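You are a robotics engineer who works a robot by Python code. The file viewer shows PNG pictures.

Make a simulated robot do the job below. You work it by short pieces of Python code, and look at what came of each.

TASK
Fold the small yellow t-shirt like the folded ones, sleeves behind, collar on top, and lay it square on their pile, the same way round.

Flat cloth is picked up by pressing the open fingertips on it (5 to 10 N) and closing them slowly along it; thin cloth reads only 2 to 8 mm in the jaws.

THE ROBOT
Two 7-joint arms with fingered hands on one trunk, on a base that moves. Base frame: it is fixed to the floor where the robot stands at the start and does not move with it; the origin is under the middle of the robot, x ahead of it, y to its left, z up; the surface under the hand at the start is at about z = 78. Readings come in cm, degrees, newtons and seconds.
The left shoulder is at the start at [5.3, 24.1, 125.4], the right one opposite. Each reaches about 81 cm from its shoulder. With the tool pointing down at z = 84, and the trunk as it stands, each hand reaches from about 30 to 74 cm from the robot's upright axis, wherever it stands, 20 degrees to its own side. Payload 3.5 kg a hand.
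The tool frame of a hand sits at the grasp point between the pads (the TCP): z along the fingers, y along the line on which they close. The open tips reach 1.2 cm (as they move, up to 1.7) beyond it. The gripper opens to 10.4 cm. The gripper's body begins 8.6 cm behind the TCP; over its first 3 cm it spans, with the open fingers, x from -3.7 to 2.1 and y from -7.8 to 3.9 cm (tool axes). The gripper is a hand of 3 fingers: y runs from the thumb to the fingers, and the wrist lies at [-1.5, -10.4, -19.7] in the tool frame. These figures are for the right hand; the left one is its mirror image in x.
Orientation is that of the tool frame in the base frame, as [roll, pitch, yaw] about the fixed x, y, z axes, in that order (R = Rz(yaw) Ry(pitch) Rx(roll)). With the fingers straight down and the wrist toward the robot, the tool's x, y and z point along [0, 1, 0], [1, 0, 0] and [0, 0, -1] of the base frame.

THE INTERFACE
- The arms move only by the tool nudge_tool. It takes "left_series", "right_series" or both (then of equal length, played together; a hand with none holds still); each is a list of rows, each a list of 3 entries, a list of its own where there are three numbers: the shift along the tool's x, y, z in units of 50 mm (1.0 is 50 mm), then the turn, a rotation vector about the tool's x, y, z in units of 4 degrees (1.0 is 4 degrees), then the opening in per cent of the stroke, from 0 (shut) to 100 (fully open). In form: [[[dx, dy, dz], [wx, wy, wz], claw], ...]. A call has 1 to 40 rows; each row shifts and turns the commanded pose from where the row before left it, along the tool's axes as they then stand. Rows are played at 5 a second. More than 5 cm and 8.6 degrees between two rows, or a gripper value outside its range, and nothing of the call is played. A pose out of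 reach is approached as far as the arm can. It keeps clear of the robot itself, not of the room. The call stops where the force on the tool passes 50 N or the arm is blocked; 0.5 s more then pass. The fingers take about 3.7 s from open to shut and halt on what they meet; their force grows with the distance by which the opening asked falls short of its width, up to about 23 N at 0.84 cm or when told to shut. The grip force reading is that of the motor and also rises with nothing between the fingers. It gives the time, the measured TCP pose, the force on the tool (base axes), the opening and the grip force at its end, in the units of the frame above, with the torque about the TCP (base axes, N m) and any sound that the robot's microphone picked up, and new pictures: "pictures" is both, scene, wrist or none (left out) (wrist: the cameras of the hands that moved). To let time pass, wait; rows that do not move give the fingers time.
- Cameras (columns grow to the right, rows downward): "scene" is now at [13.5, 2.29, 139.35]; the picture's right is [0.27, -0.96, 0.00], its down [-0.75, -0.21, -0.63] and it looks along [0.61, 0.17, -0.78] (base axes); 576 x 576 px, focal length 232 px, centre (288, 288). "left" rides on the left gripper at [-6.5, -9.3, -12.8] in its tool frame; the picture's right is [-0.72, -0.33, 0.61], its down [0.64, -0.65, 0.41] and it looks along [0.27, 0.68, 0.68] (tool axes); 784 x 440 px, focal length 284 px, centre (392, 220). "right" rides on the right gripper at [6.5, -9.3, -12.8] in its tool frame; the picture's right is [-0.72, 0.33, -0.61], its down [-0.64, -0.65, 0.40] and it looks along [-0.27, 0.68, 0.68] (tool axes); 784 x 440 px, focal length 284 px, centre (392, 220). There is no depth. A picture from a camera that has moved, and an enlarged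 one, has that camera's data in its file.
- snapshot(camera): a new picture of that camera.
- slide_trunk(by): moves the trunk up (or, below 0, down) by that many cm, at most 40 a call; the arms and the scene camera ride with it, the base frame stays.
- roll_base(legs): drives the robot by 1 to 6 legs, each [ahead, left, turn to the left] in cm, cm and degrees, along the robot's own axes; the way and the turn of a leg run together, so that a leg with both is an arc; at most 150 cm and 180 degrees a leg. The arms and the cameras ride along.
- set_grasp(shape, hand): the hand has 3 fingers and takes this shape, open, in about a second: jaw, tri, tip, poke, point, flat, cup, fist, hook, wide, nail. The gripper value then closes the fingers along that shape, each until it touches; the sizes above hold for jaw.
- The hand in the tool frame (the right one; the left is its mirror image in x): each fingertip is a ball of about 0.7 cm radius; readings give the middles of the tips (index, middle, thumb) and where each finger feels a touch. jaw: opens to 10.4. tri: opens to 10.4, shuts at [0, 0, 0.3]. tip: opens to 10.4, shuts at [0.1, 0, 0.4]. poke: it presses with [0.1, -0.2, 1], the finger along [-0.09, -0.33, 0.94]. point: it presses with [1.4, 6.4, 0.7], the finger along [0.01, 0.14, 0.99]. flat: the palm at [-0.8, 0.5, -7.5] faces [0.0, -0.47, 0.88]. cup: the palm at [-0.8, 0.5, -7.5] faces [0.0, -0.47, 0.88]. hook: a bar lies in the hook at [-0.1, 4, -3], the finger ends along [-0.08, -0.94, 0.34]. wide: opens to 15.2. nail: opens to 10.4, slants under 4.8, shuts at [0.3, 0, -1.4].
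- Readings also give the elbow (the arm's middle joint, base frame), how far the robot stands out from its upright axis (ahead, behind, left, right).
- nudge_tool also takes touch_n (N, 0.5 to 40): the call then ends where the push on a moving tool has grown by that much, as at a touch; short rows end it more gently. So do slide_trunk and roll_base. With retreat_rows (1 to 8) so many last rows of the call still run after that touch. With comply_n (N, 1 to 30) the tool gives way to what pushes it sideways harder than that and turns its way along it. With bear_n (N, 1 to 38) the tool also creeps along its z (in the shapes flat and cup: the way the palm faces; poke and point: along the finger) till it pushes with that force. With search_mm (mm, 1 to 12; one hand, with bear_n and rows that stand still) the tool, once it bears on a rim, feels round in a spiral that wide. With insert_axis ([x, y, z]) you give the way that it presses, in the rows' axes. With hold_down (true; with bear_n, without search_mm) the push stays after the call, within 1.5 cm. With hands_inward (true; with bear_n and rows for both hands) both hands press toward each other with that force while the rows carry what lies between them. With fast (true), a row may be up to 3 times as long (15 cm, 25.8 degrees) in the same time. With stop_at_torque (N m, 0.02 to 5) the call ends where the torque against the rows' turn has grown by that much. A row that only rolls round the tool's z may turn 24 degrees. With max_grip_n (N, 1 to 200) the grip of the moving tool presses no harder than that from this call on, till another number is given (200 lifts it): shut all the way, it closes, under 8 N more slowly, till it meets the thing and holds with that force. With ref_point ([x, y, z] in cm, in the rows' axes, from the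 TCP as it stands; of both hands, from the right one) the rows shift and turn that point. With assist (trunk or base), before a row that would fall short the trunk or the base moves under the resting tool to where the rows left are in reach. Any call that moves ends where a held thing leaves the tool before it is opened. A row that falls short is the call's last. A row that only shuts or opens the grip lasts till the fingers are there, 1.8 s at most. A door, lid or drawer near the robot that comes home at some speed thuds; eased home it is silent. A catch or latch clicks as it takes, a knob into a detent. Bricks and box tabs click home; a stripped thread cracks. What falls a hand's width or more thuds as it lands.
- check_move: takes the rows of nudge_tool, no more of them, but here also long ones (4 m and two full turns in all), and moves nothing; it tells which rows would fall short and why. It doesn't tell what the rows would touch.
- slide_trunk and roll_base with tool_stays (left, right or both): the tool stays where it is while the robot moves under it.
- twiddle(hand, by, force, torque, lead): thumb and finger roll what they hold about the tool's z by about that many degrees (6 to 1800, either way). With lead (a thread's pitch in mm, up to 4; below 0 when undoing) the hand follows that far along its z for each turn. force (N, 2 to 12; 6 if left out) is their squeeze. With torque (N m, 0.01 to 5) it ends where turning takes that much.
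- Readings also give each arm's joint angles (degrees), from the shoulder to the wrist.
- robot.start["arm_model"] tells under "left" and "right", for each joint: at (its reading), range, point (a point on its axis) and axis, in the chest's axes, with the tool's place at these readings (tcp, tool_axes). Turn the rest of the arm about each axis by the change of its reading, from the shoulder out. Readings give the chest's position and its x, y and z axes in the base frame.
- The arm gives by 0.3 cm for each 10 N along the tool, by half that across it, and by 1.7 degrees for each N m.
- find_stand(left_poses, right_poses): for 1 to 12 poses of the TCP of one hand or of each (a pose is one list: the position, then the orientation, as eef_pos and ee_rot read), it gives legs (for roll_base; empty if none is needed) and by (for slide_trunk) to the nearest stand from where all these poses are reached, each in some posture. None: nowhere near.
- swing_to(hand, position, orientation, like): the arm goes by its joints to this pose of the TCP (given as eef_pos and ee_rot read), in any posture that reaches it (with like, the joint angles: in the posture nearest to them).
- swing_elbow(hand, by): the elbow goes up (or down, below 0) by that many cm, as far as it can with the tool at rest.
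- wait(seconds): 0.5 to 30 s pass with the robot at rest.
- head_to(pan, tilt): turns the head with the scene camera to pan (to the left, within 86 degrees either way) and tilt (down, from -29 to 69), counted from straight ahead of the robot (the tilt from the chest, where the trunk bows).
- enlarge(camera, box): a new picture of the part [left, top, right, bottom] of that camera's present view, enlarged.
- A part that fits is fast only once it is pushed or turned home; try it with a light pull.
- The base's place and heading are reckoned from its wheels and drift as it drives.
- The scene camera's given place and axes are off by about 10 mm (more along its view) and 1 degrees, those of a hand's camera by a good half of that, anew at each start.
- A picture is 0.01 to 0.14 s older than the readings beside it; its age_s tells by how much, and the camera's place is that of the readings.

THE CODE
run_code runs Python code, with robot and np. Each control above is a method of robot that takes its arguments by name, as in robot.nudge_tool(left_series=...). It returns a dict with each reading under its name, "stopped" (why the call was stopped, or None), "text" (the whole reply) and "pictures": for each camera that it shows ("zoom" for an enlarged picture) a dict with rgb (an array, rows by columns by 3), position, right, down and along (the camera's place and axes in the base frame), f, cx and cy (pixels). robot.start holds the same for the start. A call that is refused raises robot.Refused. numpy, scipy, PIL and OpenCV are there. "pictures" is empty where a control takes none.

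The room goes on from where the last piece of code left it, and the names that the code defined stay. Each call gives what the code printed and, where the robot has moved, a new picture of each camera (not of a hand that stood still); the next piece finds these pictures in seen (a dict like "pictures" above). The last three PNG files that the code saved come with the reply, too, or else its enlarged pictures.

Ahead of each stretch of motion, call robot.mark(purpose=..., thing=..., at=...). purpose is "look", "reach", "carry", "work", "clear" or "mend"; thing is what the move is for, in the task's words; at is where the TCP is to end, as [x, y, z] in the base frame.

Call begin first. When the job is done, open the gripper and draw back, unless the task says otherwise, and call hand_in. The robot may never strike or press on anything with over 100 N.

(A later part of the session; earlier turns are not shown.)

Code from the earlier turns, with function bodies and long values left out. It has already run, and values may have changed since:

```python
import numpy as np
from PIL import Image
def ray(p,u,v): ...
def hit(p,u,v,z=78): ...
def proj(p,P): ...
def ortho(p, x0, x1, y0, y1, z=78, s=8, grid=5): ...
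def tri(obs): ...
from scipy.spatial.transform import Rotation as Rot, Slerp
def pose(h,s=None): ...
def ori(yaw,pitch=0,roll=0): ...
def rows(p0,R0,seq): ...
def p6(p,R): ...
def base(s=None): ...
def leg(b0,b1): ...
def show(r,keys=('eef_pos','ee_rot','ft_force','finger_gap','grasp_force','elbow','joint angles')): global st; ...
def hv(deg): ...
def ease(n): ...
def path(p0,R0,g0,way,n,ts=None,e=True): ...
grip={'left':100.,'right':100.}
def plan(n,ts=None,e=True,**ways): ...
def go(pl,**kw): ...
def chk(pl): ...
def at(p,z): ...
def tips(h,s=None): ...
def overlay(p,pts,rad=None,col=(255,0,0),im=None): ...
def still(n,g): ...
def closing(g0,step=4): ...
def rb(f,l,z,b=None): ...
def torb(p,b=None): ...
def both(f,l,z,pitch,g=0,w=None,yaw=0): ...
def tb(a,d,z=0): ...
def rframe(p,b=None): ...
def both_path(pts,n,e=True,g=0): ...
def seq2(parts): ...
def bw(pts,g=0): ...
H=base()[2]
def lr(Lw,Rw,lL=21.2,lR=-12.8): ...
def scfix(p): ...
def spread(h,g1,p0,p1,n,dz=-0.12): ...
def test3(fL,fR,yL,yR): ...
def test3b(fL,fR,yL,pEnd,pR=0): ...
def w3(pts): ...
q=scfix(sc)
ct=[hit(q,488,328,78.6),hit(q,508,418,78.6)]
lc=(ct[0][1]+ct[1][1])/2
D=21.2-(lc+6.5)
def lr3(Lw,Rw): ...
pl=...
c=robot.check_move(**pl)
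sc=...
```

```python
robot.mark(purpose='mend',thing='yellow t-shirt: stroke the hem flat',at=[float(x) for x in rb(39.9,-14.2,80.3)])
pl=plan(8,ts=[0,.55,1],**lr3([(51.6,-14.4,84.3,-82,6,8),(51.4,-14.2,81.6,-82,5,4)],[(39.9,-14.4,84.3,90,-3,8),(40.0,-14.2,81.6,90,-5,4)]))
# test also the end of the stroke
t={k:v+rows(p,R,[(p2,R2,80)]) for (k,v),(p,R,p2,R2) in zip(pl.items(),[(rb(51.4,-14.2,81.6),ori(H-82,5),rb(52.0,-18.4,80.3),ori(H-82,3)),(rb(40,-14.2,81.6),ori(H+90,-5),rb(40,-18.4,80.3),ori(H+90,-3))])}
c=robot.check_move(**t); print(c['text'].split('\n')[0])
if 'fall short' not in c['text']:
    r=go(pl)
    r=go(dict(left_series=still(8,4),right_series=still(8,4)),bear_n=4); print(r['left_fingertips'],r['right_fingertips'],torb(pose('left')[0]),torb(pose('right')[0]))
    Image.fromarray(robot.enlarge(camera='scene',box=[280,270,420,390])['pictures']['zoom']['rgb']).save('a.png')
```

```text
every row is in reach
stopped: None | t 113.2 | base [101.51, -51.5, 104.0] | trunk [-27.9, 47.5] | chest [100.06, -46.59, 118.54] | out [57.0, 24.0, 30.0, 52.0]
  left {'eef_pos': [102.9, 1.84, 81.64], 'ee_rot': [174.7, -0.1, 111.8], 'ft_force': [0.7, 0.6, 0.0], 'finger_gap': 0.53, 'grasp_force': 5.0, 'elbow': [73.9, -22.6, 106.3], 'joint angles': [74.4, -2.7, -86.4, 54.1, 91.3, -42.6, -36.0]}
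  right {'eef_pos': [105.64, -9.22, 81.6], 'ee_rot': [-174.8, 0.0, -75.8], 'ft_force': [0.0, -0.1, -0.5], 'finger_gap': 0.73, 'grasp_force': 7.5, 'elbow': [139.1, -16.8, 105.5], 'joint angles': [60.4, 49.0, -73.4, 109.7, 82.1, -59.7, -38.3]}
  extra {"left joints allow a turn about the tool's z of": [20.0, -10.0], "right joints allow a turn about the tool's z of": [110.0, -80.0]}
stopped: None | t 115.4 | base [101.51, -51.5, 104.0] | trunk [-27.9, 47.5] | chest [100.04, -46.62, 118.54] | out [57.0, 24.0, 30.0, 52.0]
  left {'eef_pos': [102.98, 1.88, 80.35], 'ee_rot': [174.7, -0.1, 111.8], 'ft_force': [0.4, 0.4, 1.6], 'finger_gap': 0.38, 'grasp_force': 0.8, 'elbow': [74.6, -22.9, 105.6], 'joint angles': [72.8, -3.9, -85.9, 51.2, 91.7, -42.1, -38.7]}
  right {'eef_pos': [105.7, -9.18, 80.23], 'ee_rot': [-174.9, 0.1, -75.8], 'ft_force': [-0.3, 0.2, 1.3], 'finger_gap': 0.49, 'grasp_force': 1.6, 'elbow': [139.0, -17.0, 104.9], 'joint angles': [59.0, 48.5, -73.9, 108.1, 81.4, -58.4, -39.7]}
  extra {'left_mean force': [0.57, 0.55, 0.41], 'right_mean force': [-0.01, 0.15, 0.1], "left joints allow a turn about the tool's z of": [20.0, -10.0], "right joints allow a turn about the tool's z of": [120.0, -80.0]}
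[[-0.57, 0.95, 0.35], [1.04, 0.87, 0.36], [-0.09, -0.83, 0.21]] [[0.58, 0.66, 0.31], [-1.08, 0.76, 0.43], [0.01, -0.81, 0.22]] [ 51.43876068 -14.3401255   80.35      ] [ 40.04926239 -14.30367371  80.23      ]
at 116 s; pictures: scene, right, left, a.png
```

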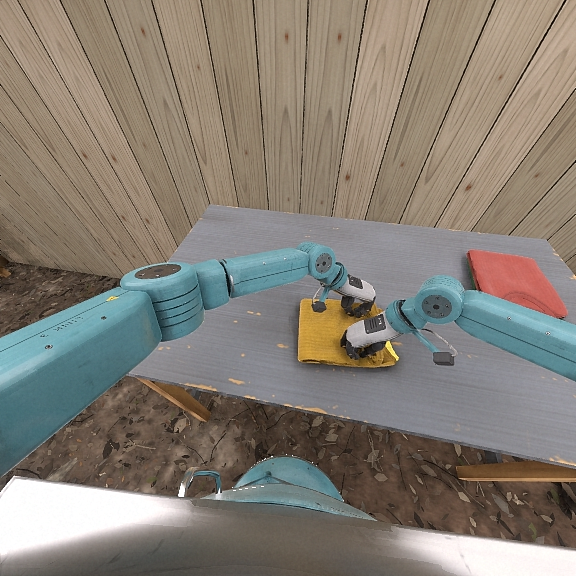

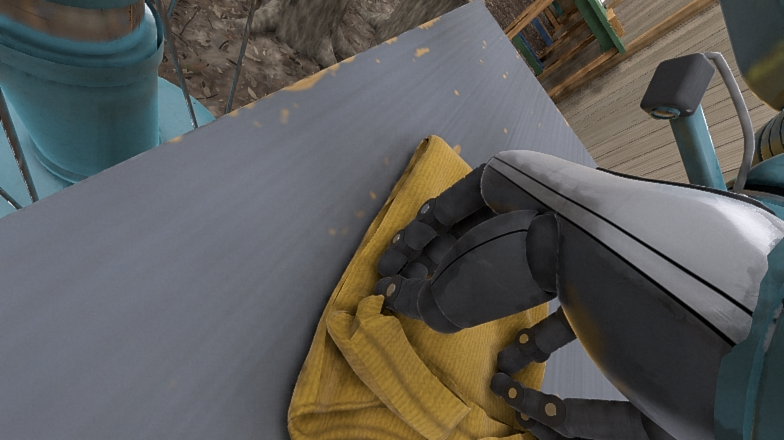

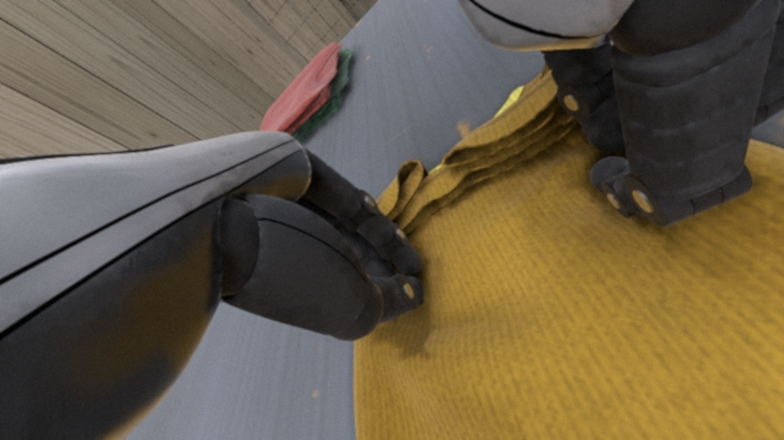

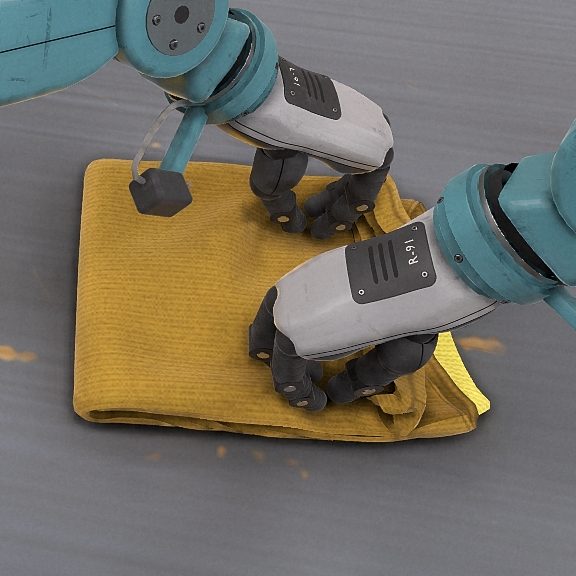

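```python
def spread2(h,yaw,g1,p0,p1,n,pin,dz=-0.25):
    P,R=pose(h)
    ft=(lambda g: np.array([0,0.7+0.0513*g,0.42])) if pin=='f' else (lambda g: np.array([0,-0.8-0.0513*g,0.28]))
    F=P+R.apply(ft(4)); seq=[(P+np.array([0,0,dz*.7]),R,4)]
    for i in range(1,n+1):
        t=i/n; g=4+(g1-4)*t
        Q=ori(yaw,np.interp(t,[0,.5,1],[p0,p0,p1]))*ori(yaw,p0).inv()*R
        seq.append((F+np.array([0,0,dz])-Q.apply(ft(g)),Q,g))
    return rows(P,R,seq)+still(2,g1)
pl=dict(left_series=spread2('left',H-82,86,5,3.5,18,'t'),right_series=spread2('right',H+90,86,-5,-3.0,18,'f'))
c=robot.check_move(**pl); print(c['text'].split('\n')[0])
if 'fall short' not in c['text']:
    r=go(pl); print(r['left_fingertips'],r['right_fingertips'])
    Image.fromarray(robot.enlarge(camera='scene',box=[280,270,420,390])['pictures']['zoom']['rgb']).save('a.png')
```

```text
every row is in reach
stopped: None | t 122.5 | base [101.5, -51.51, 104.0] | trunk [-27.9, 47.5] | chest [100.03, -46.64, 118.54] | out [58.0, 24.0, 31.0, 54.0]
  left {'eef_pos': [106.8, 3.34, 80.37], 'ee_rot': [176.6, 0.1, 111.7], 'ft_force': [-0.3, -0.2, 2.2], 'finger_gap': 8.86, 'grasp_force': 0.2, 'elbow': [82.1, -22.9, 106.9], 'joint angles': [73.3, -18.5, -82.3, 29.1, 94.4, -45.6, -48.1]}
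  right {'eef_pos': [109.71, -8.18, 80.3], 'ee_rot': [-177.0, 0.4, -75.6], 'ft_force': [-1.2, -0.2, 3.9], 'finger_gap': 9.24, 'grasp_force': 0.0, 'elbow': [141.9, -18.8, 106.0], 'joint angles': [56.6, 55.2, -71.2, 107.3, 88.7, -56.6, -50.0]}
  extra {'left_mean force': [0.7, 0.3, 2.28], 'right_mean force': [-0.26, 0.37, 3.35], "left joints allow a turn about the tool's z of": [0.0, 0.0], "right joints allow a turn about the tool's z of": [130.0, -90.0]}
[[-0.58, 5.1, 0.39], [1.09, 5.23, 0.42], [0.02, -5.49, 0.21]] [[0.62, 5.31, 0.45], [-1.06, 5.53, 0.41], [-0.02, -5.22, 0.25]]
at 123 s; pictures: scene, right, left, a.png
```

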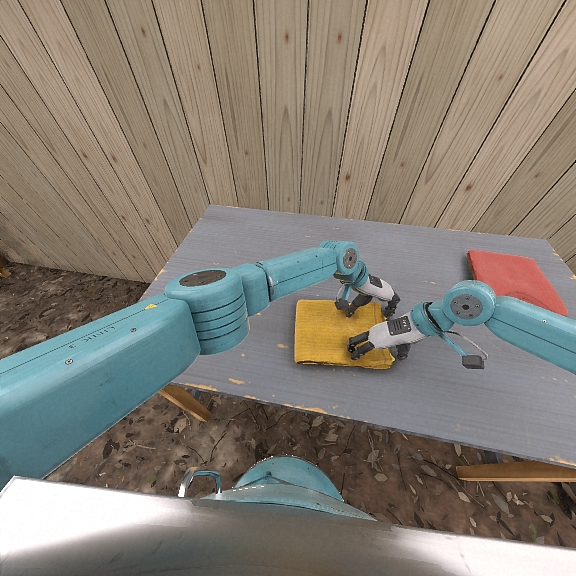

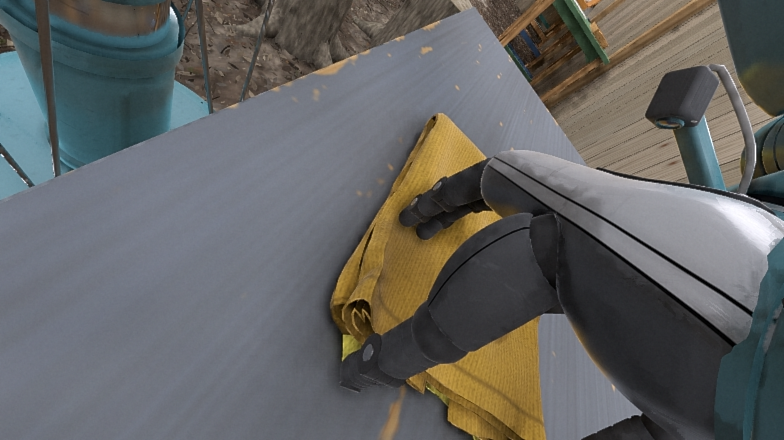

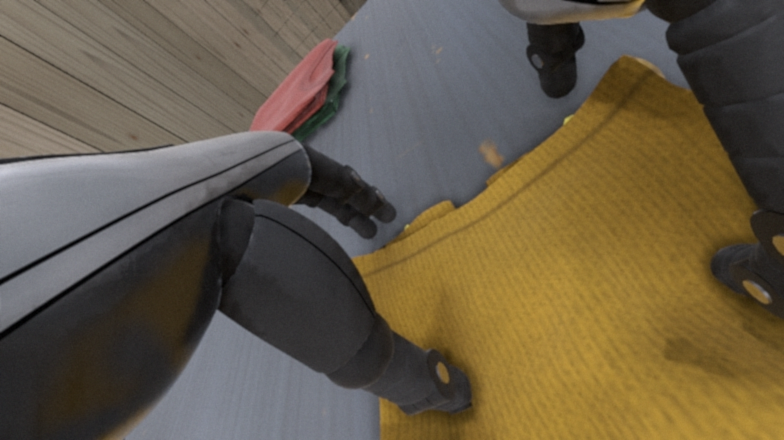

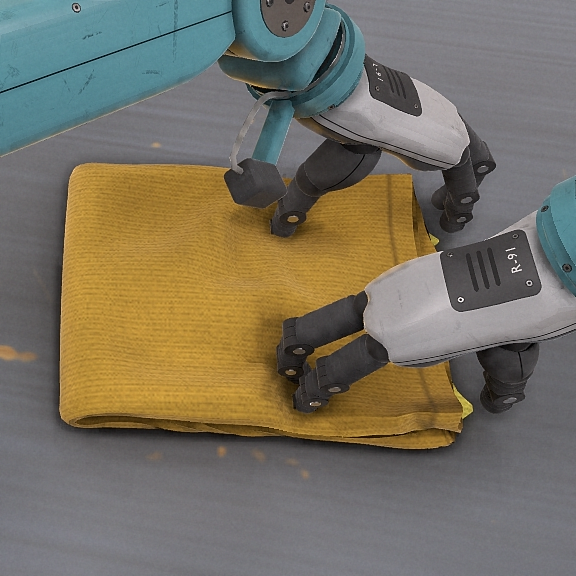

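```python
def pick_poses(c,uang,z,toe=24,w=12.8,pitch=9,g=33):
    """c: centre between the two TCPs (world), uang: world heading of thumb->fingers axis"""
    c=at(c,z)
    return (c+w/2*hv(uang+90),ori(uang-toe,pitch),g),(c-w/2*hv(uang+90),ori(uang+toe,pitch),g)
for (f,l,u) in [(52,3,-47),(56.5,6,-37.5),(54,0,-44),(54,-4,-48),(54,8,-36)]:
    ws=[pick_poses(rb(f,l,0),H+u,92),pick_poses(rb(f,l,0),H+u,79.5),pick_poses(rb(f,l,0)+8*hv(H+u),H+u,95),pick_poses(rb(f,l,0)+12*hv(H+u),H+u*.7,106,pitch=15),pick_poses(rb(60,0,0),H,109,pitch=20)]
    c=robot.check_move(left_series=rows(*pose('left'),[(pose('left')[0]+[0,0,6],pose('left')[1],60)]+[w[0] for w in ws]),right_series=rows(*pose('right'),[(pose('right')[0]+[0,0,6],pose('right')[1],60)]+[w[1] for w in ws]))
    print((f,l,u),[x for x in c['text'].split('\n') if 'fingertips' not in x])
```

```text
(52, 3, -47) ['every row is in reach']
(56.5, 6, -37.5) ['every row is in reach']
(54, 0, -44) ['every row is in reach']
(54, -4, -48) ['every row is in reach']
(54, 8, -36) ['every row is in reach']
at 123 s; pictures: scene
```

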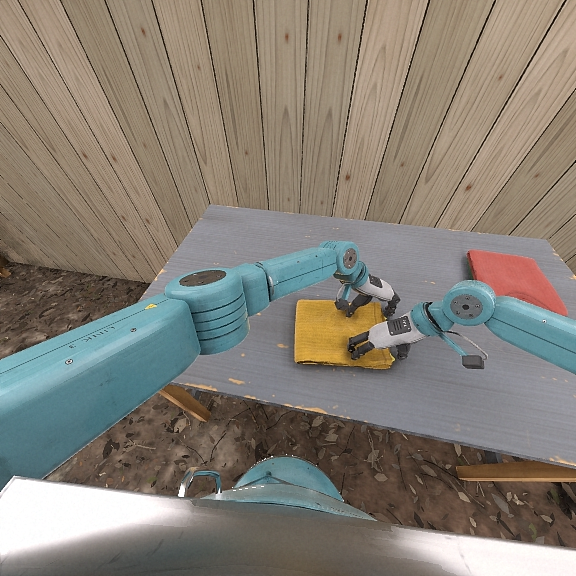

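```python
def spheres(h,p,R,g):
    s=1 if h=='right' else -1; y=0.7+0.0513*g
    S=[((0,y,.3),1.2),((0,-y,.3),1.0),((-.3,y*.6+2.3,-4),1.8),((0,-y*.6-2.6,-3),1.5),((-.8,1.2,-9.5),3),((-1,-3,-12),3.5),((0,-5.3,-6.5),2.4),((-1.5,-6.5,-15.5),4),((-1.5,-10.4,-19.7),5.5),((6.6,-9.8,-13.5),2.6),((4,-9.5,-16.5),2)]
    return p+R.apply(np.array([[s*a[0],a[1],a[2]] for a,_ in S])),np.array([r for _,r in S])
def unroll(h,rw):
    p,R=pose(h); out=[]
    for d,w,g in rw:
        p=p+R.apply(np.array(d)*5); R=R*Rot.from_rotvec(np.radians(np.array(w)*4)); out.append((p,R,g))
    return out
def gapLR(pl):
    o=[]
    for a,b in zip(unroll('left',pl['left_series']),unroll('right',pl['right_series'])):
        A,ra=spheres('left',*a);B,rb_=spheres('right',*b)
        o.append((np.linalg.norm(A[:,None]-B[None],axis=2)-ra[:,None]-rb_[None]).min())
    return np.round(o,1)
cF=rb(45.7,0.3,0); uW=H-89.5
h3=uW+45; B3=np.r_[(cF-54.5*hv(h3)-2*hv(h3+90))[:2],h3]; print(B3,torb(np.r_[B3[:2],0]))
tL,tR=pick_poses(rb(54.5,2,0),H-45,91,g=36)
pL_,RL_=pose('left'); pR_,RR_=pose('right')
n=22
sL=path(pL_,RL_,grip['left'],[(pL_+[0,0,3],RL_,86),(rb(55,-5,89),ori(H-76,6),65),tL],n,ts=[0,.12,.5,1])
sR=path(pR_,RR_,grip['right'],[(pR_+[0,0,3],RR_,86),(rb(42,-16,88.5),ori(H+42,3),65),tR],n,ts=[0,.12,.5,1])
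pl=dict(left_series=rows(pL_,RL_,sL),right_series=rows(pR_,RR_,sR))
print(gapLR(pl), max(np.linalg.norm(r[1])*4 for r in pl['right_series']))
c=robot.check_move(**pl); print(c['text'].split('\n')[0])
```

```text
[ 64.21549819 -55.21392785  59.5       ] [ 5.42603199 37.07305401  0.        ]
[3.7 3.7 3.7 3.7 4.  5.1 6.2 7.  7.6 7.6 8.  8.4 8.8 9.1 9.2 9.2 9.  8.7
 8.3 7.7 6.2 5.1] 7.707541565298923
every row is in reach
at 123 s; pictures: scene
```

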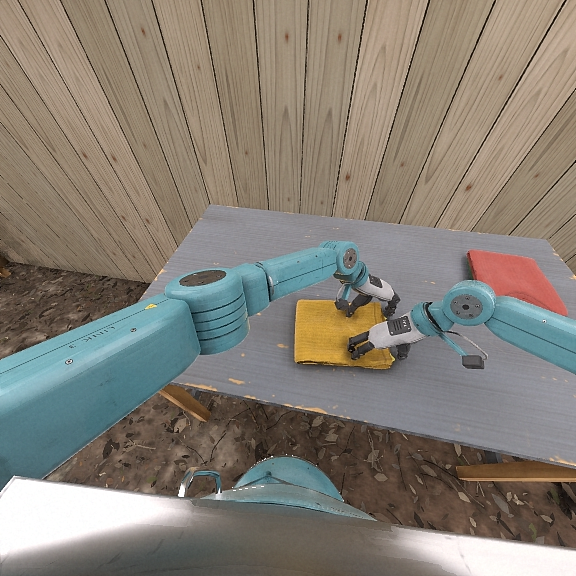

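```python
robot.mark(purpose='reach',thing='folded yellow t-shirt',at=[float(x) for x in pick_poses(cF,uW,80)[1][0]])
r=go(pl)
if r['stopped'] is None:
    scA=robot.enlarge(camera='scene',box=[440,225,576,361])['pictures']['zoom']; bA=base(); Image.fromarray(scA['rgb']).save('c.png')
    r=robot.roll_base(legs=[leg(base(),B3)]); show(r)
    H2=base()[2]
    pL=robot.snapshot(camera='left')['pictures']['left']; pR=robot.snapshot(camera='right')['pictures']['right']
    bp=np.array([cF[0],cF[1],uW])
    a=ortho(rframe(pL,bp),-8,30,-16,16,z=79.3,s=16,grid=2); b=ortho(rframe(pR,bp),-8,30,-16,16,z=79.3,s=16,grid=2)
    im=Image.new('RGB',(a.width+b.width,a.height)); im.paste(a,(0,0)); im.paste(b,(a.width,0)); im.save('a.png')
```

```text
stopped: None | t 127.5 | base [101.51, -51.5, 104.0] | trunk [-27.9, 47.5] | chest [100.07, -46.57, 118.49] | out [63.0, 24.0, 44.0, 32.0]
  left {'eef_pos': [80.91, 4.08, 90.84], 'ee_rot': [171.0, -0.1, 125.0], 'ft_force': [1.3, 0.1, -0.5], 'finger_gap': 3.88, 'grasp_force': 0.1, 'elbow': [57.6, -27.9, 109.9], 'joint angles': [79.4, 30.1, -76.7, 75.4, 97.4, -48.7, -34.6]}
  right {'eef_pos': [91.95, -2.27, 90.76], 'ee_rot': [171.2, 0.3, 172.8], 'ft_force': [0.6, 0.2, -0.1], 'finger_gap': 3.81, 'grasp_force': 0.1, 'elbow': [118.3, -15.1, 100.1], 'joint angles': [59.5, 7.2, -68.1, 104.4, 4.0, -114.4, 82.7]}
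  extra {"left joints allow a turn about the tool's z of": [50.0, -170.0], "right joints allow a turn about the tool's z of": [0.0, -250.0]}
stopped: None | t 130.2 | base [64.35, -55.13, 58.8] | trunk [-27.9, 47.5] | chest [66.97, -50.64, 118.53] | out [63.0, 24.0, 44.0, 32.0]
  left {'eef_pos': [89.24, -1.26, 90.83], 'ee_rot': [171.0, -0.1, 80.0], 'ft_force': [0.5, -0.4, -0.4], 'finger_gap': 3.88, 'grasp_force': 0.1, 'elbow': [50.2, -7.4, 110.2], 'joint angles': [80.1, 30.2, -78.0, 75.3, 98.4, -47.9, -34.8]}
  right {'eef_pos': [92.54, -13.57, 90.75], 'ee_rot': [171.2, 0.3, 128.0], 'ft_force': [0.5, -0.1, -0.2], 'finger_gap': 3.81, 'grasp_force': 0.1, 'elbow': [102.2, -41.3, 100.1], 'joint angles': [59.4, 7.3, -68.1, 104.5, 4.0, -114.2, 82.7]}
at 130 s; pictures: scene, right, left, c.png, a.png
```

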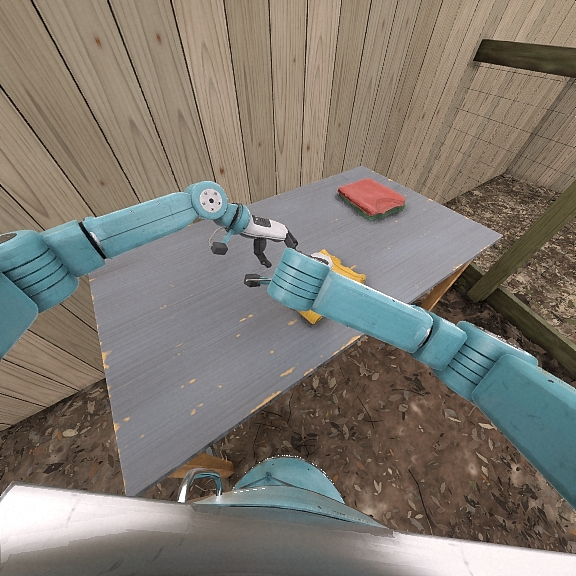

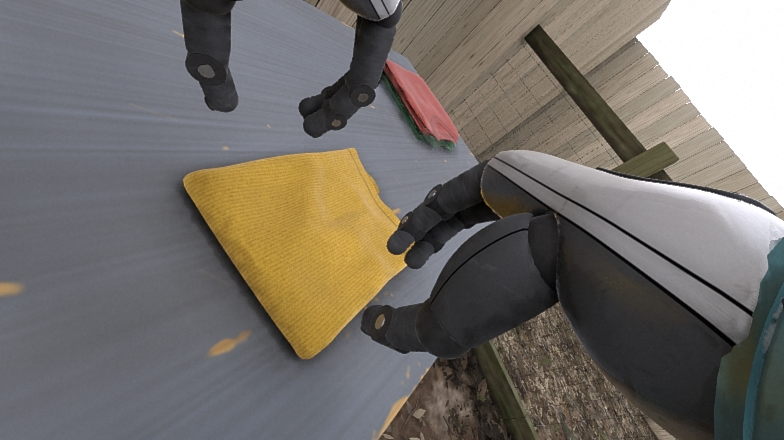

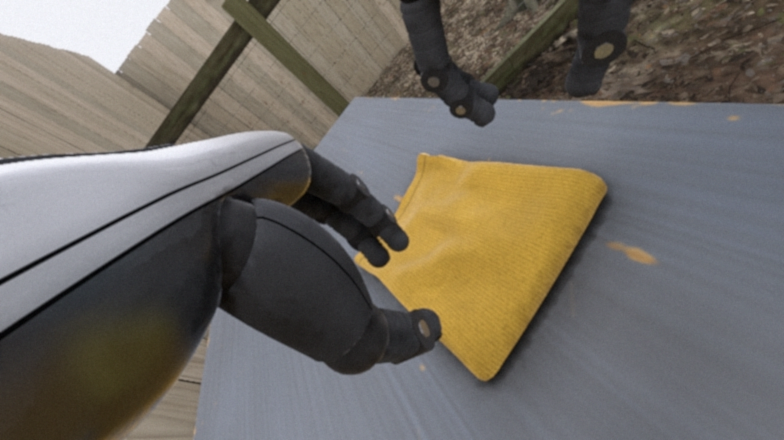

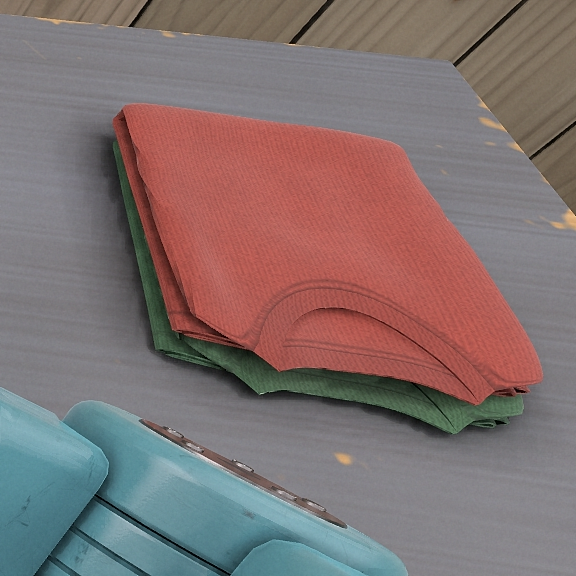

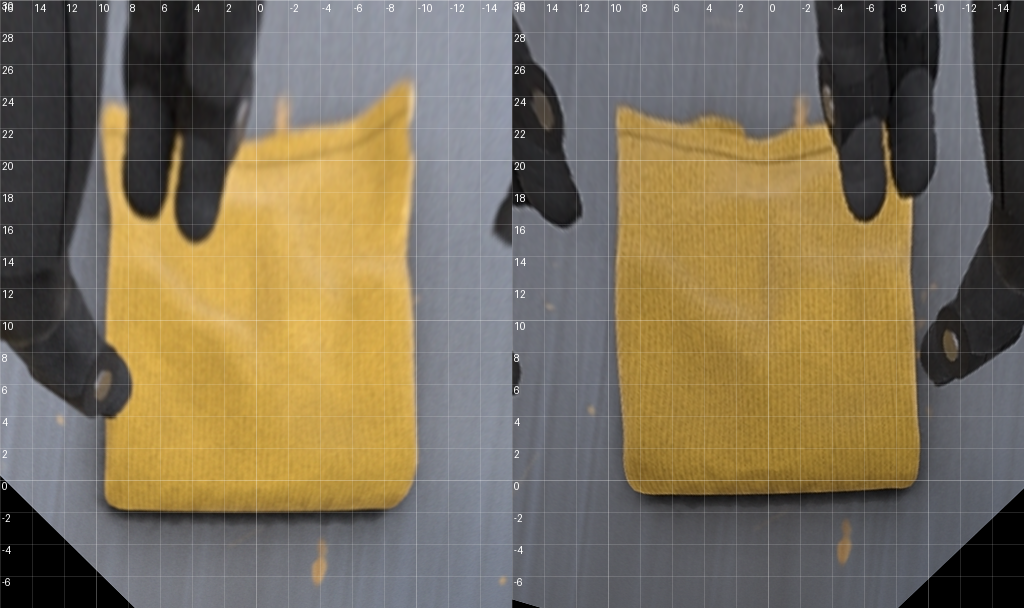

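```python
T=np.vstack([tips('left'),tips('right')])
zl1=robot.enlarge(camera='left',box=[340,40,680,390])['pictures']['zoom']
zr1=robot.enlarge(camera='right',box=[160,40,480,380])['pictures']['zoom']
for p,f in((zl1,'a.png'),(zr1,'b.png')):
    k=2; q=dict(p); q['rgb']=np.array(Image.fromarray(p['rgb']).resize((784*k,440*k),Image.BICUBIC)); q['f']*=k;q['cx']*=k;q['cy']*=k
    im=Image.fromarray((255*(q['rgb']/255.)**0.6).astype('uint8')); overlay(q,T,0.7,im=im).save(f); print(proj(q,T)[0].round(0).tolist())
```

```text
[[583.0, 500.0], [537.0, 538.0], [644.0, 689.0], [779.0, 209.0], [789.0, 165.0], [992.0, 142.0]]
[[763.0, 207.0], [752.0, 161.0], [524.0, 130.0], [973.0, 514.0], [1022.0, 552.0], [913.0, 702.0]]
at 130 s; pictures: a.png, b.png
```

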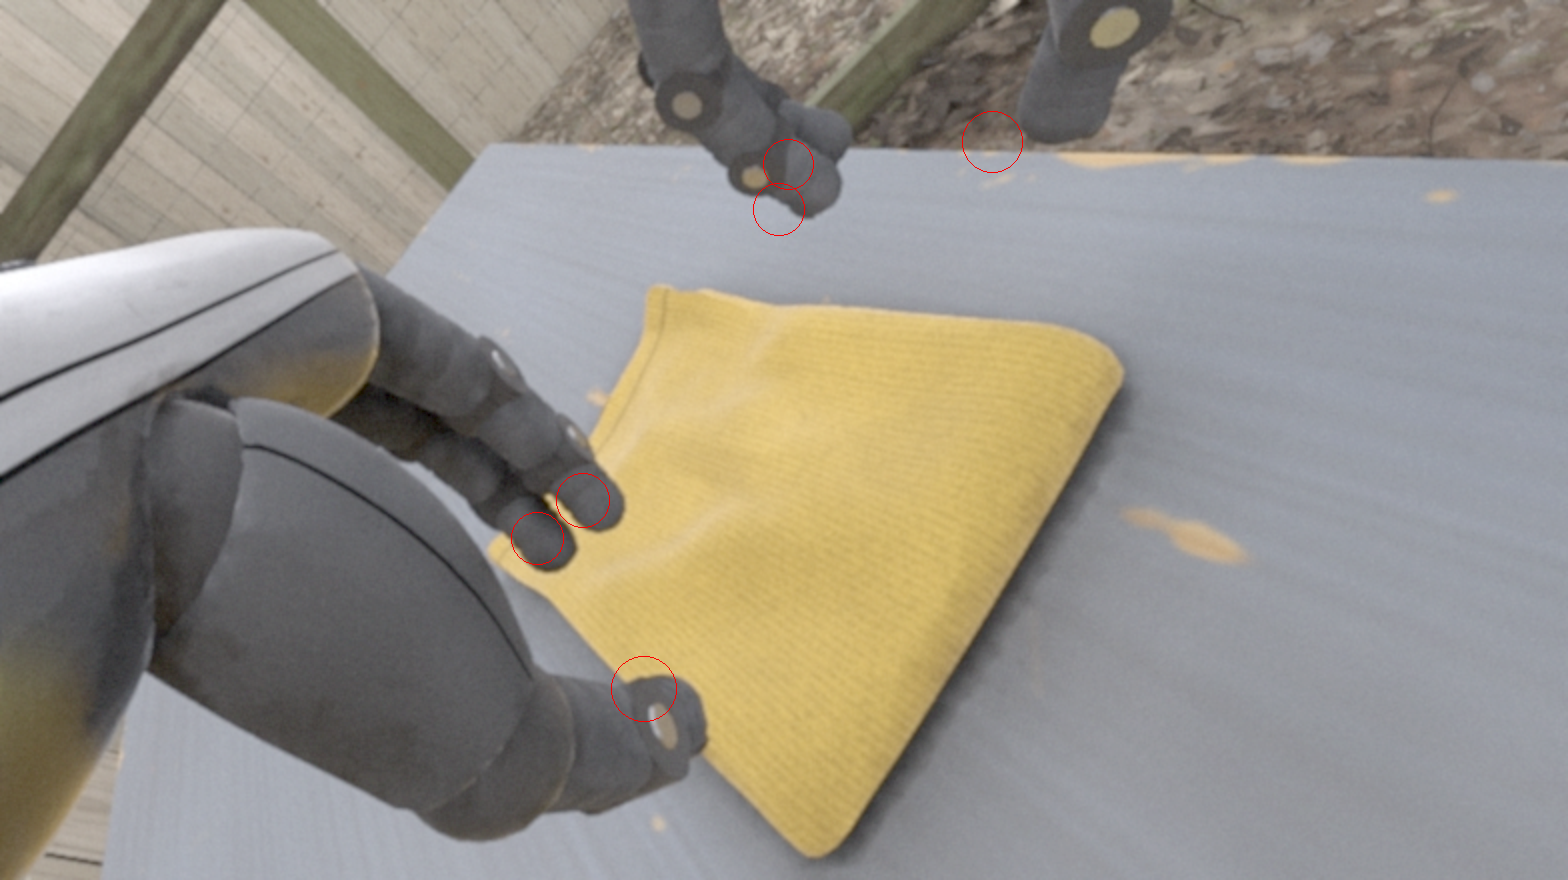

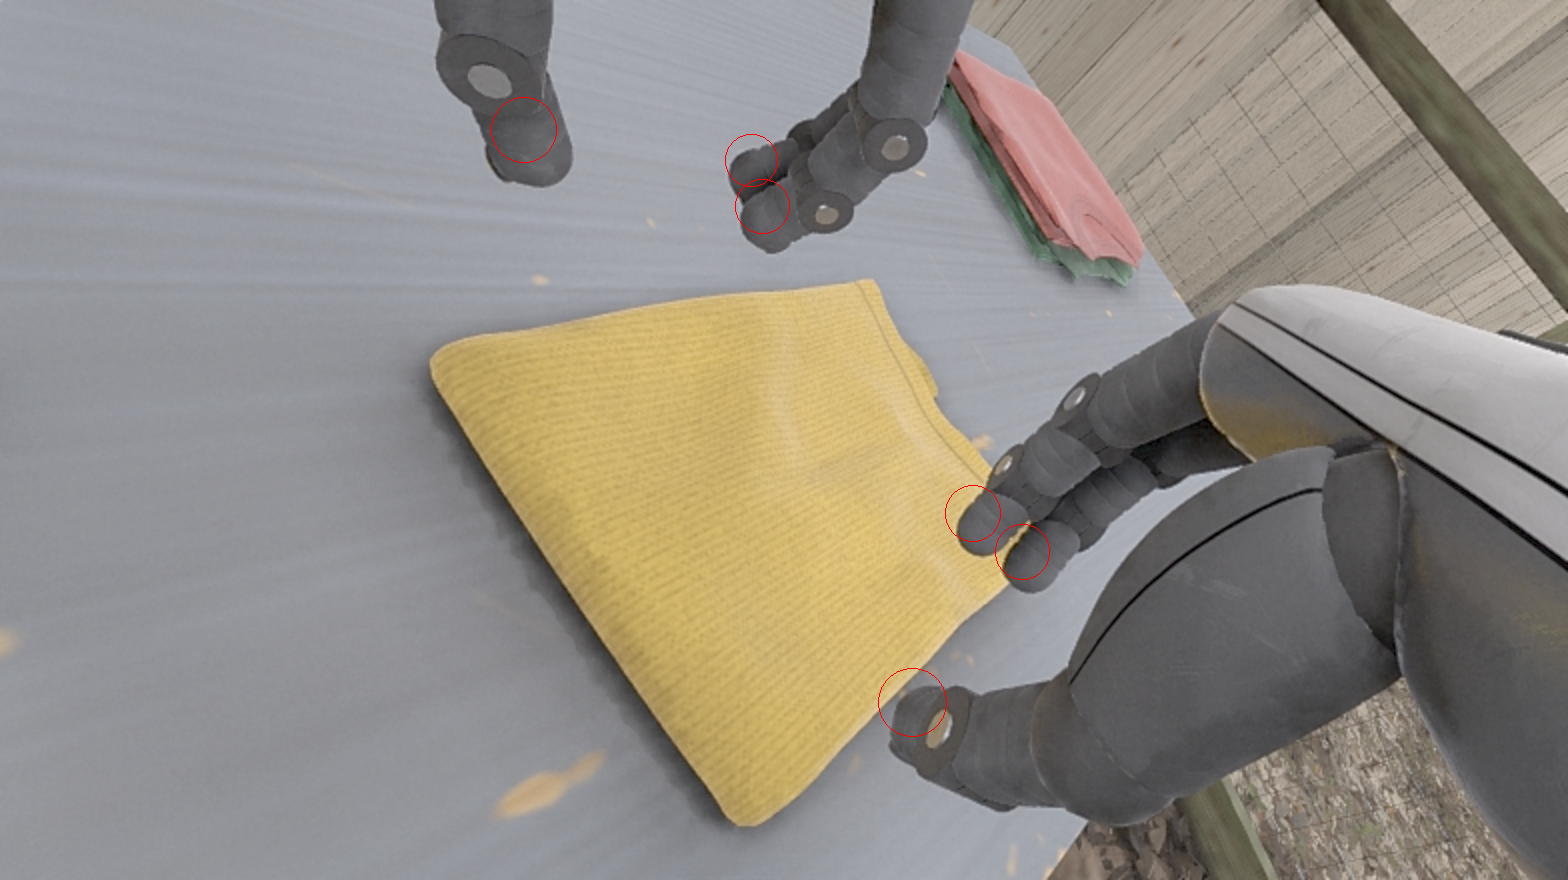

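```python
from scipy.optimize import least_squares
def corr(p,x):
    M=np.array([p['right'],p['down'],p['along']],float).T
    q=dict(p); q['position']=np.array(p['position'])+M@x[:3]
    M2=M@Rot.from_rotvec(np.radians(x[3:6])).as_matrix()
    q['right'],q['down'],q['along']=M2.T; return q
obsL=[(0,(596,503),3),(1,(548,543),3),(3,(813,186),4),(4,(824,137),4),(5,(1046,112),14),(2,(672,708),14)]
obsR=[(3,(986,527),3),(4,(1032,565),3),(0,(768,224),4),(1,(757,176),4),(2,(540,153),14),(5,(918,722),14)]
ties=[((1205,542),(530,793)),((1130,516),(598,762)),((659,824),(540,281)),((597,398),(981,443))]
def res(x):
    a=corr(zl1,x[:6]); b=corr(zr1,x[6:12]); r=[]
    for p,obs in((a,obsL),(b,obsR)):
        for i,uv,s in obs: r+=list((proj(p,T[i])[0]*2-uv)/s)
    for k,(u1,u2) in enumerate(ties):
        P=np.r_[x[12+2*k:14+2*k],78.15]
        r+=list((proj(a,P)[0]*2-u1)/3)+list((proj(b,P)[0]*2-u2)/3)
    r+=list(x[:12]/np.array([.45,.45,.8,.6,.6,.6]*2))
    return np.array(r)
x0=np.r_[np.zeros(12),np.concatenate([hit(zl1,u[0]/2,u[1]/2,78.15)[:2] for u,_ in ties])]
s=least_squares(res,x0); CAL={'left':s.x[:6],'right':s.x[6:12]}; print(s.x[:12].round(2),s.fun.round(1))
a=ortho(rframe(corr(pL,CAL['left']),bp),-8,30,-16,16,z=79.3,s=16,grid=2); b=ortho(rframe(corr(pR,CAL['right']),bp),-8,30,-16,16,z=79.3,s=16,grid=2)
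im=Image.new('RGB',(a.width+b.width,a.height)); im.paste(a,(0,0)); im.paste(b,(a.width,0)); im.save('a.png')
```

```text
[-0.32 -0.04  1.53 -0.35 -0.12 -0.37 -0.28 -0.3  -0.01  0.17  0.1   0.62] [ 0.4 -0.3 -0.3 -0.1 -0.1  0.2 -0.5  0.5  0.7 -0.2 -0.3  0.4 -0.8  0.2
  0.3  0.1  0.5 -0.3  0.2  0.2 -0.5 -0.1  0.7 -0.2 -0.3  0.4  0.1  0.5
  0.3 -0.9 -0.5 -0.8 -0.   0.1  0.1  0.1  0.2  0.3  0.3 -0.1 -0.7 -0.1
  1.9 -0.6 -0.2 -0.6 -0.6 -0.7 -0.   0.3  0.2  1. ]
at 130 s; pictures: a.png
```

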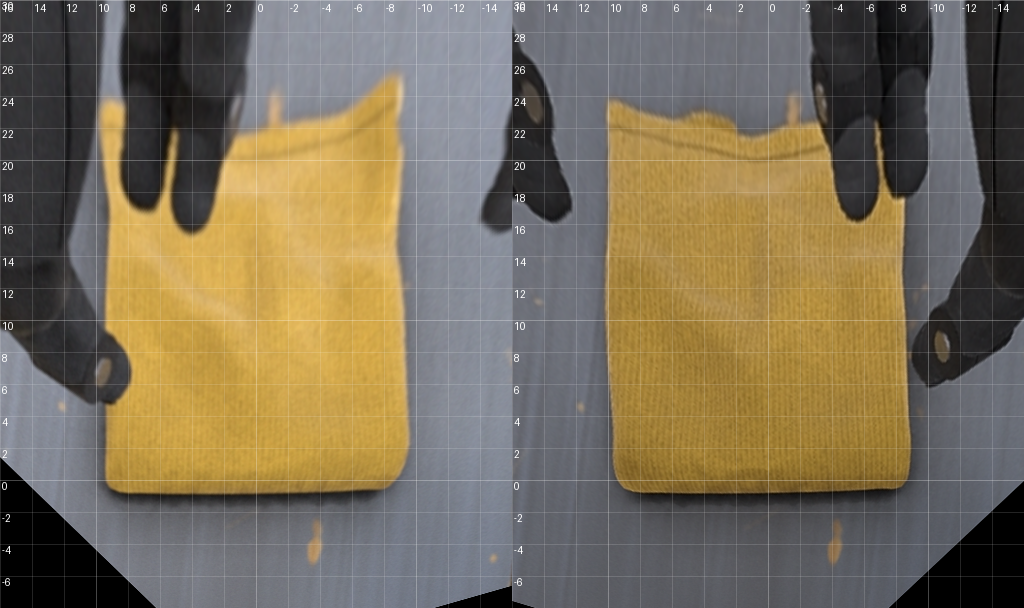

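```python
uP=uW+0.7; cP=cF+0.25*hv(uW)+0.45*hv(uW+90)
tL,tR=pick_poses(cP-0.25*hv(uP),uP,81.2,g=32)
mL,mR=pick_poses(cP-0.5*hv(uP),uP,85,g=33)
pl=plan(8,left=[mL,tL],right=[mR,tR]); print(gapLR(pl))
c=robot.check_move(**pl); print(c['text'].split('\n')[0])
if 'fall short' not in c['text']:
    r=go(pl)
    r=go(dict(left_series=still(10,32),right_series=still(10,32)),bear_n=7); print(r['left_fingertips'],r['right_fingertips'],r['left_torque'],r['right_torque'])
    print([torb(t,bp).round(1) for t in tips('left')],[torb(t,bp).round(1) for t in tips('right')])
```

```text
[5.  5.  5.1 5.1 5.1 5.1 5.1 5.1]
every row is in reach
stopped: None | t 132.3 | base [64.31, -55.11, 58.7] | trunk [-27.9, 47.5] | chest [66.95, -50.62, 118.49] | out [63.0, 24.0, 42.0, 31.0]
  left {'eef_pos': [88.37, -0.65, 81.16], 'ee_rot': [171.0, 0.1, 81.1], 'ft_force': [0.8, -0.5, -0.1], 'finger_gap': 3.33, 'grasp_force': 0.0, 'elbow': [51.0, -9.3, 105.2], 'joint angles': [69.4, 26.6, -76.0, 65.2, 98.8, -42.5, -47.0]}
  right {'eef_pos': [91.73, -12.97, 81.16], 'ee_rot': [170.8, 0.1, 128.9], 'ft_force': [0.5, 0.0, 0.0], 'finger_gap': 3.43, 'grasp_force': 0.0, 'elbow': [100.7, -43.5, 97.0], 'joint angles': [52.5, 7.3, -74.9, 93.9, -2.1, -100.6, 88.6]}
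  extra {"left joints allow a turn about the tool's z of": [30.0, -10.0], "right joints allow a turn about the tool's z of": [40.0, -190.0]}
stopped: None | t 134.7 | base [64.3, -55.11, 58.7] | trunk [-27.9, 47.5] | chest [66.88, -50.74, 118.5] | out [63.0, 24.0, 42.0, 31.0]
  left {'eef_pos': [88.63, -0.66, 79.75], 'ee_rot': [170.8, 0.0, 81.2], 'ft_force': [-0.4, -0.2, 8.0], 'finger_gap': 3.18, 'grasp_force': 0.0, 'elbow': [51.7, -9.9, 104.4], 'joint angles': [67.9, 24.8, -75.2, 61.8, 99.4, -42.0, -49.9]}
  right {'eef_pos': [91.85, -12.82, 79.66], 'ee_rot': [170.8, 0.0, 129.0], 'ft_force': [-0.4, -1.5, 7.3], 'finger_gap': 3.29, 'grasp_force': 0.1, 'elbow': [100.4, -43.8, 96.6], 'joint angles': [51.4, 7.1, -75.2, 91.4, -3.0, -97.8, 89.2]}
  extra {'left_mean force': [0.38, 0.01, 3.26], 'left_touch': [None, None, [-0.39, -2.85, 1.17]], 'right_mean force': [0.13, -0.69, 3.28], 'right_touch': [None, None, [0.25, -2.85, 1.21]], "left joints allow a turn about the tool's z of": [30.0, -10.0], "right joints allow a turn about the tool's z of": [50.0, -180.0]}
[[-0.59, 2.34, 0.35], [1.08, 2.4, 0.41], [0.01, -2.33, 0.31]] [[0.55, 2.34, 0.46], [-1.23, 2.39, 0.4], [-0.13, -2.54, 0.27]] [0.05, 0.19, 0.03] [-0.08, 0.15, 0.07]
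[array([ 2.1,  5.3, 79.8]), array([ 2.8,  6.8, 79.7]), array([-1.9,  7.7, 79.1])] [array([ 2.2, -4.3, 79.6]), array([ 3. , -5.9, 79.6]), array([-1.9, -7. , 79. ])]
at 135 s; pictures: scene, right, left
```

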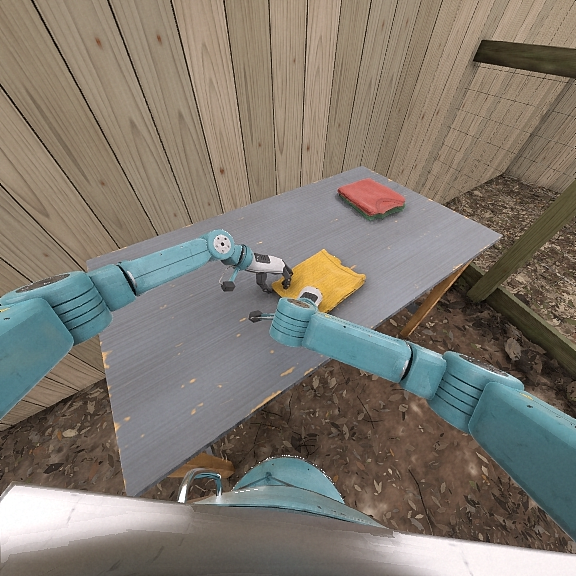

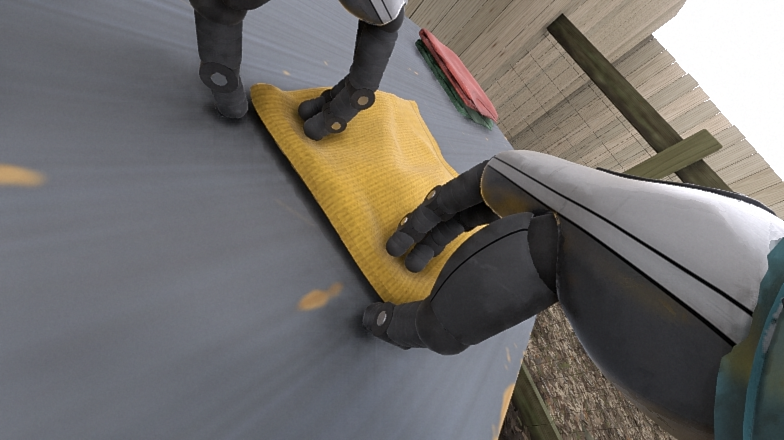

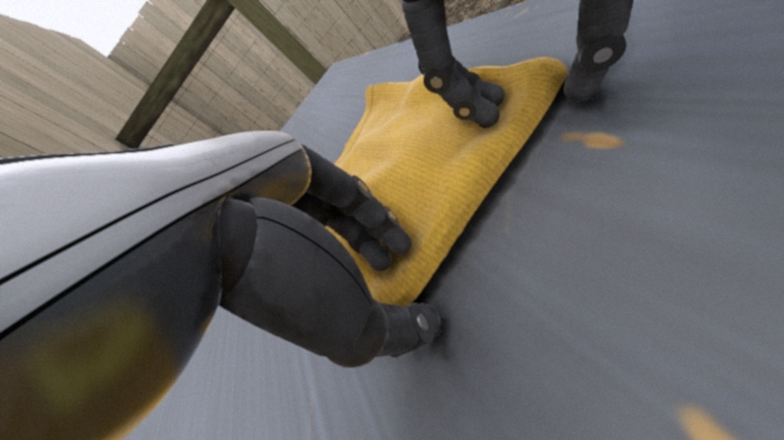

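```python
r=go(dict(left_series=closing(32),right_series=closing(32)),bear_n=6,max_grip_n=14); print(r['left_fingertips'],r['right_fingertips'])
Image.fromarray(robot.enlarge(camera='left',box=[320,20,660,380])['pictures']['zoom']['rgb']).save('a.png')
Image.fromarray(robot.enlarge(camera='right',box=[180,30,500,360])['pictures']['zoom']['rgb']).save('b.png')
```

```text
stopped: None | t 137.7 | base [64.31, -55.12, 58.7] | trunk [-27.9, 47.5] | chest [66.93, -50.71, 118.5] | out [63.0, 24.0, 41.0, 31.0]
  left {'eef_pos': [88.91, -0.82, 79.65], 'ee_rot': [170.5, 0.0, 81.0], 'ft_force': [2.0, -1.3, 6.0], 'finger_gap': 1.29, 'grasp_force': 13.7, 'elbow': [51.9, -9.9, 104.2], 'joint angles': [67.6, 24.5, -75.0, 61.6, 99.5, -41.9, -50.3]}
  right {'eef_pos': [92.05, -12.64, 79.55], 'ee_rot': [170.3, -0.2, 128.9], 'ft_force': [1.8, 1.8, 7.3], 'finger_gap': 1.33, 'grasp_force': 13.7, 'elbow': [100.4, -43.9, 96.5], 'joint angles': [51.3, 7.2, -75.3, 91.0, -3.7, -97.3, 89.4]}
  extra {'left_mean force': [1.75, -1.0, 5.78], 'right_mean force': [1.16, 0.87, 5.43], "left joints allow a turn about the tool's z of": [30.0, -10.0], "right joints allow a turn about the tool's z of": [60.0, -180.0]}
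[[-0.64, 1.23, 0.3], [1.11, 1.3, 0.31], [-0.12, -0.4, -0.02]] [[0.67, 1.26, 0.26], [-1.12, 1.44, 0.28], [0.19, -0.49, -0.03]]
at 138 s; pictures: scene, right, left, a.png, b.png
```

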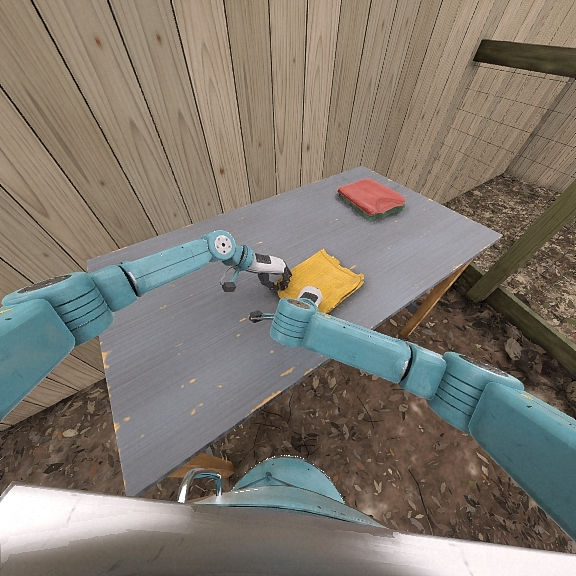

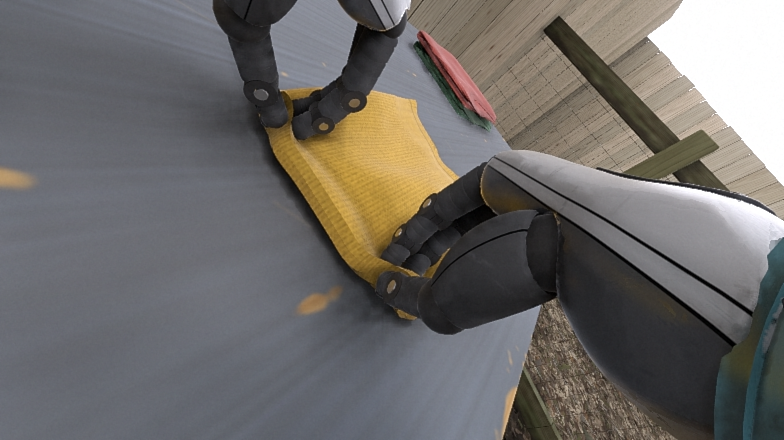

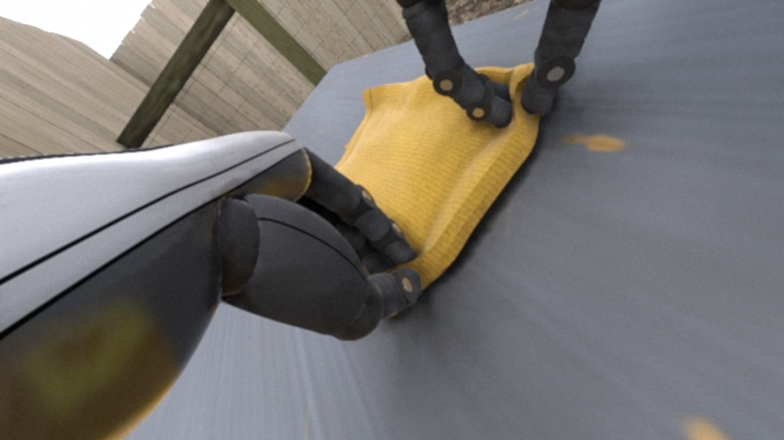

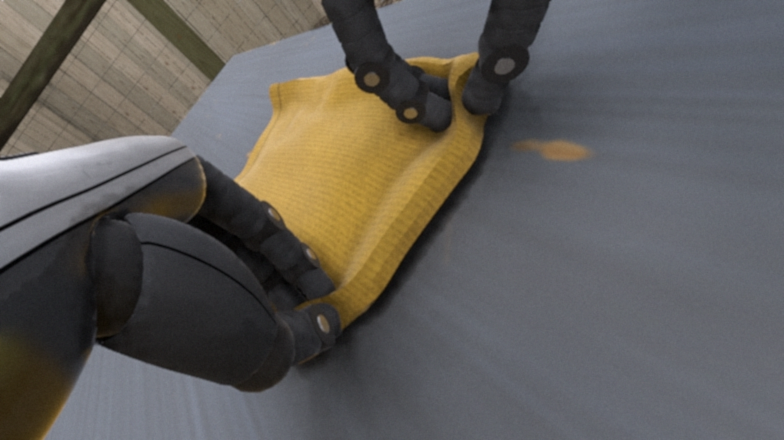

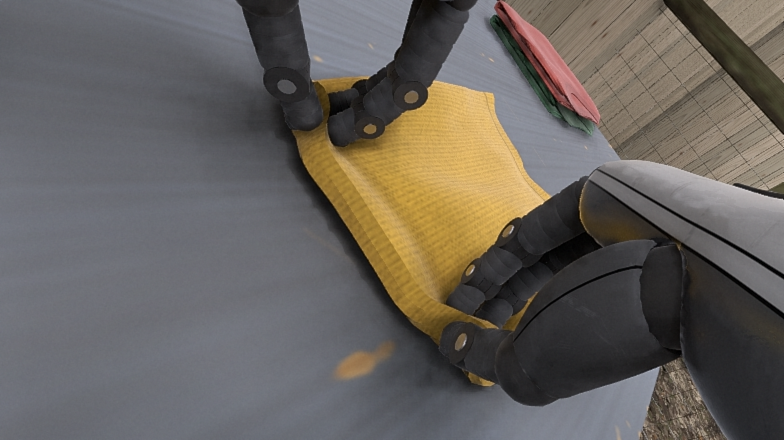

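```python
H2=base()[2]
c0=(pose('left')[0]+pose('right')[0])/2; WP=np.linalg.norm((pose('left')[0]-pose('right')[0])[:2]); print(WP)
def hold(c,u,z,pitch,toe=21,g=0): return pick_poses(c,u,z,toe=toe,w=WP+0.1,pitch=pitch,g=g)
ws=[hold(c0+1.0*hv(uP),uP,84,9,24),hold(c0+5*hv(uP),uP,93,10,23),hold(c0+10*hv(uP),uP+4,103,14,22),hold(rb(63,-4,0),H2-18,108,20),hold(rb(62,0,0),H2,109,24)]
pl=plan(30,ts=[0,.12,.33,.56,.8,1],left=[w[0] for w in ws],right=[w[1] for w in ws]); print(gapLR(pl))
c=robot.check_move(**pl); print(c['text'].split('\n')[0])
if 'fall short' not in c['text']:
    robot.mark(purpose='carry',thing='folded yellow t-shirt',at=[float(x) for x in ws[-1][1][0]])
    r=go(pl); print(r['left_fingertips'],r['right_fingertips'])
    sc=robot.enlarge(camera='scene',box=[200,130,420,350])['pictures']['zoom']; Image.fromarray(sc['rgb']).save('a.png')
```

```text
12.229963205177684
[4.7 4.7 4.7 4.7 4.7 4.6 4.6 4.6 4.5 4.4 4.4 4.4 4.4 4.5 4.5 4.5 4.4 4.5
 4.5 4.6 4.7 4.7 4.7 4.8 4.9 5.  5.  5.1 5.1 5.2]
every row is in reach
stopped: None | t 144.3 | base [64.31, -55.12, 58.7] | trunk [-27.9, 47.5] | chest [66.95, -50.62, 118.48] | out [67.0, 24.0, 45.0, 42.0]
  left {'eef_pos': [91.24, 1.18, 108.52], 'ee_rot': [156.6, -0.5, 127.8], 'ft_force': [0.7, -0.5, -0.7], 'finger_gap': 0.38, 'grasp_force': 14.2, 'elbow': [49.0, -6.2, 118.3], 'joint angles': [97.7, 33.6, -81.1, 102.8, 42.7, -60.1, 58.2]}
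  right {'eef_pos': [101.94, -5.13, 108.41], 'ee_rot': [156.7, -0.4, 169.8], 'ft_force': [0.8, 0.1, -0.4], 'finger_gap': 1.26, 'grasp_force': 13.9, 'elbow': [111.4, -44.1, 108.4], 'joint angles': [74.4, 24.7, -49.8, 102.3, 33.7, -74.2, 37.8]}
  extra {"left joints allow a turn about the tool's z of": [120.0, -140.0], "right joints allow a turn about the tool's z of": [70.0, -120.0]}
[[-0.71, 0.98, 0.46], [1.12, 0.79, 0.19], [0.08, -0.32, 0.01]] [[0.67, 1.26, 0.26], [-1.15, 1.18, 0.29], [0.19, -0.49, -0.03]]
at 144 s; pictures: scene, right, left, a.png
```

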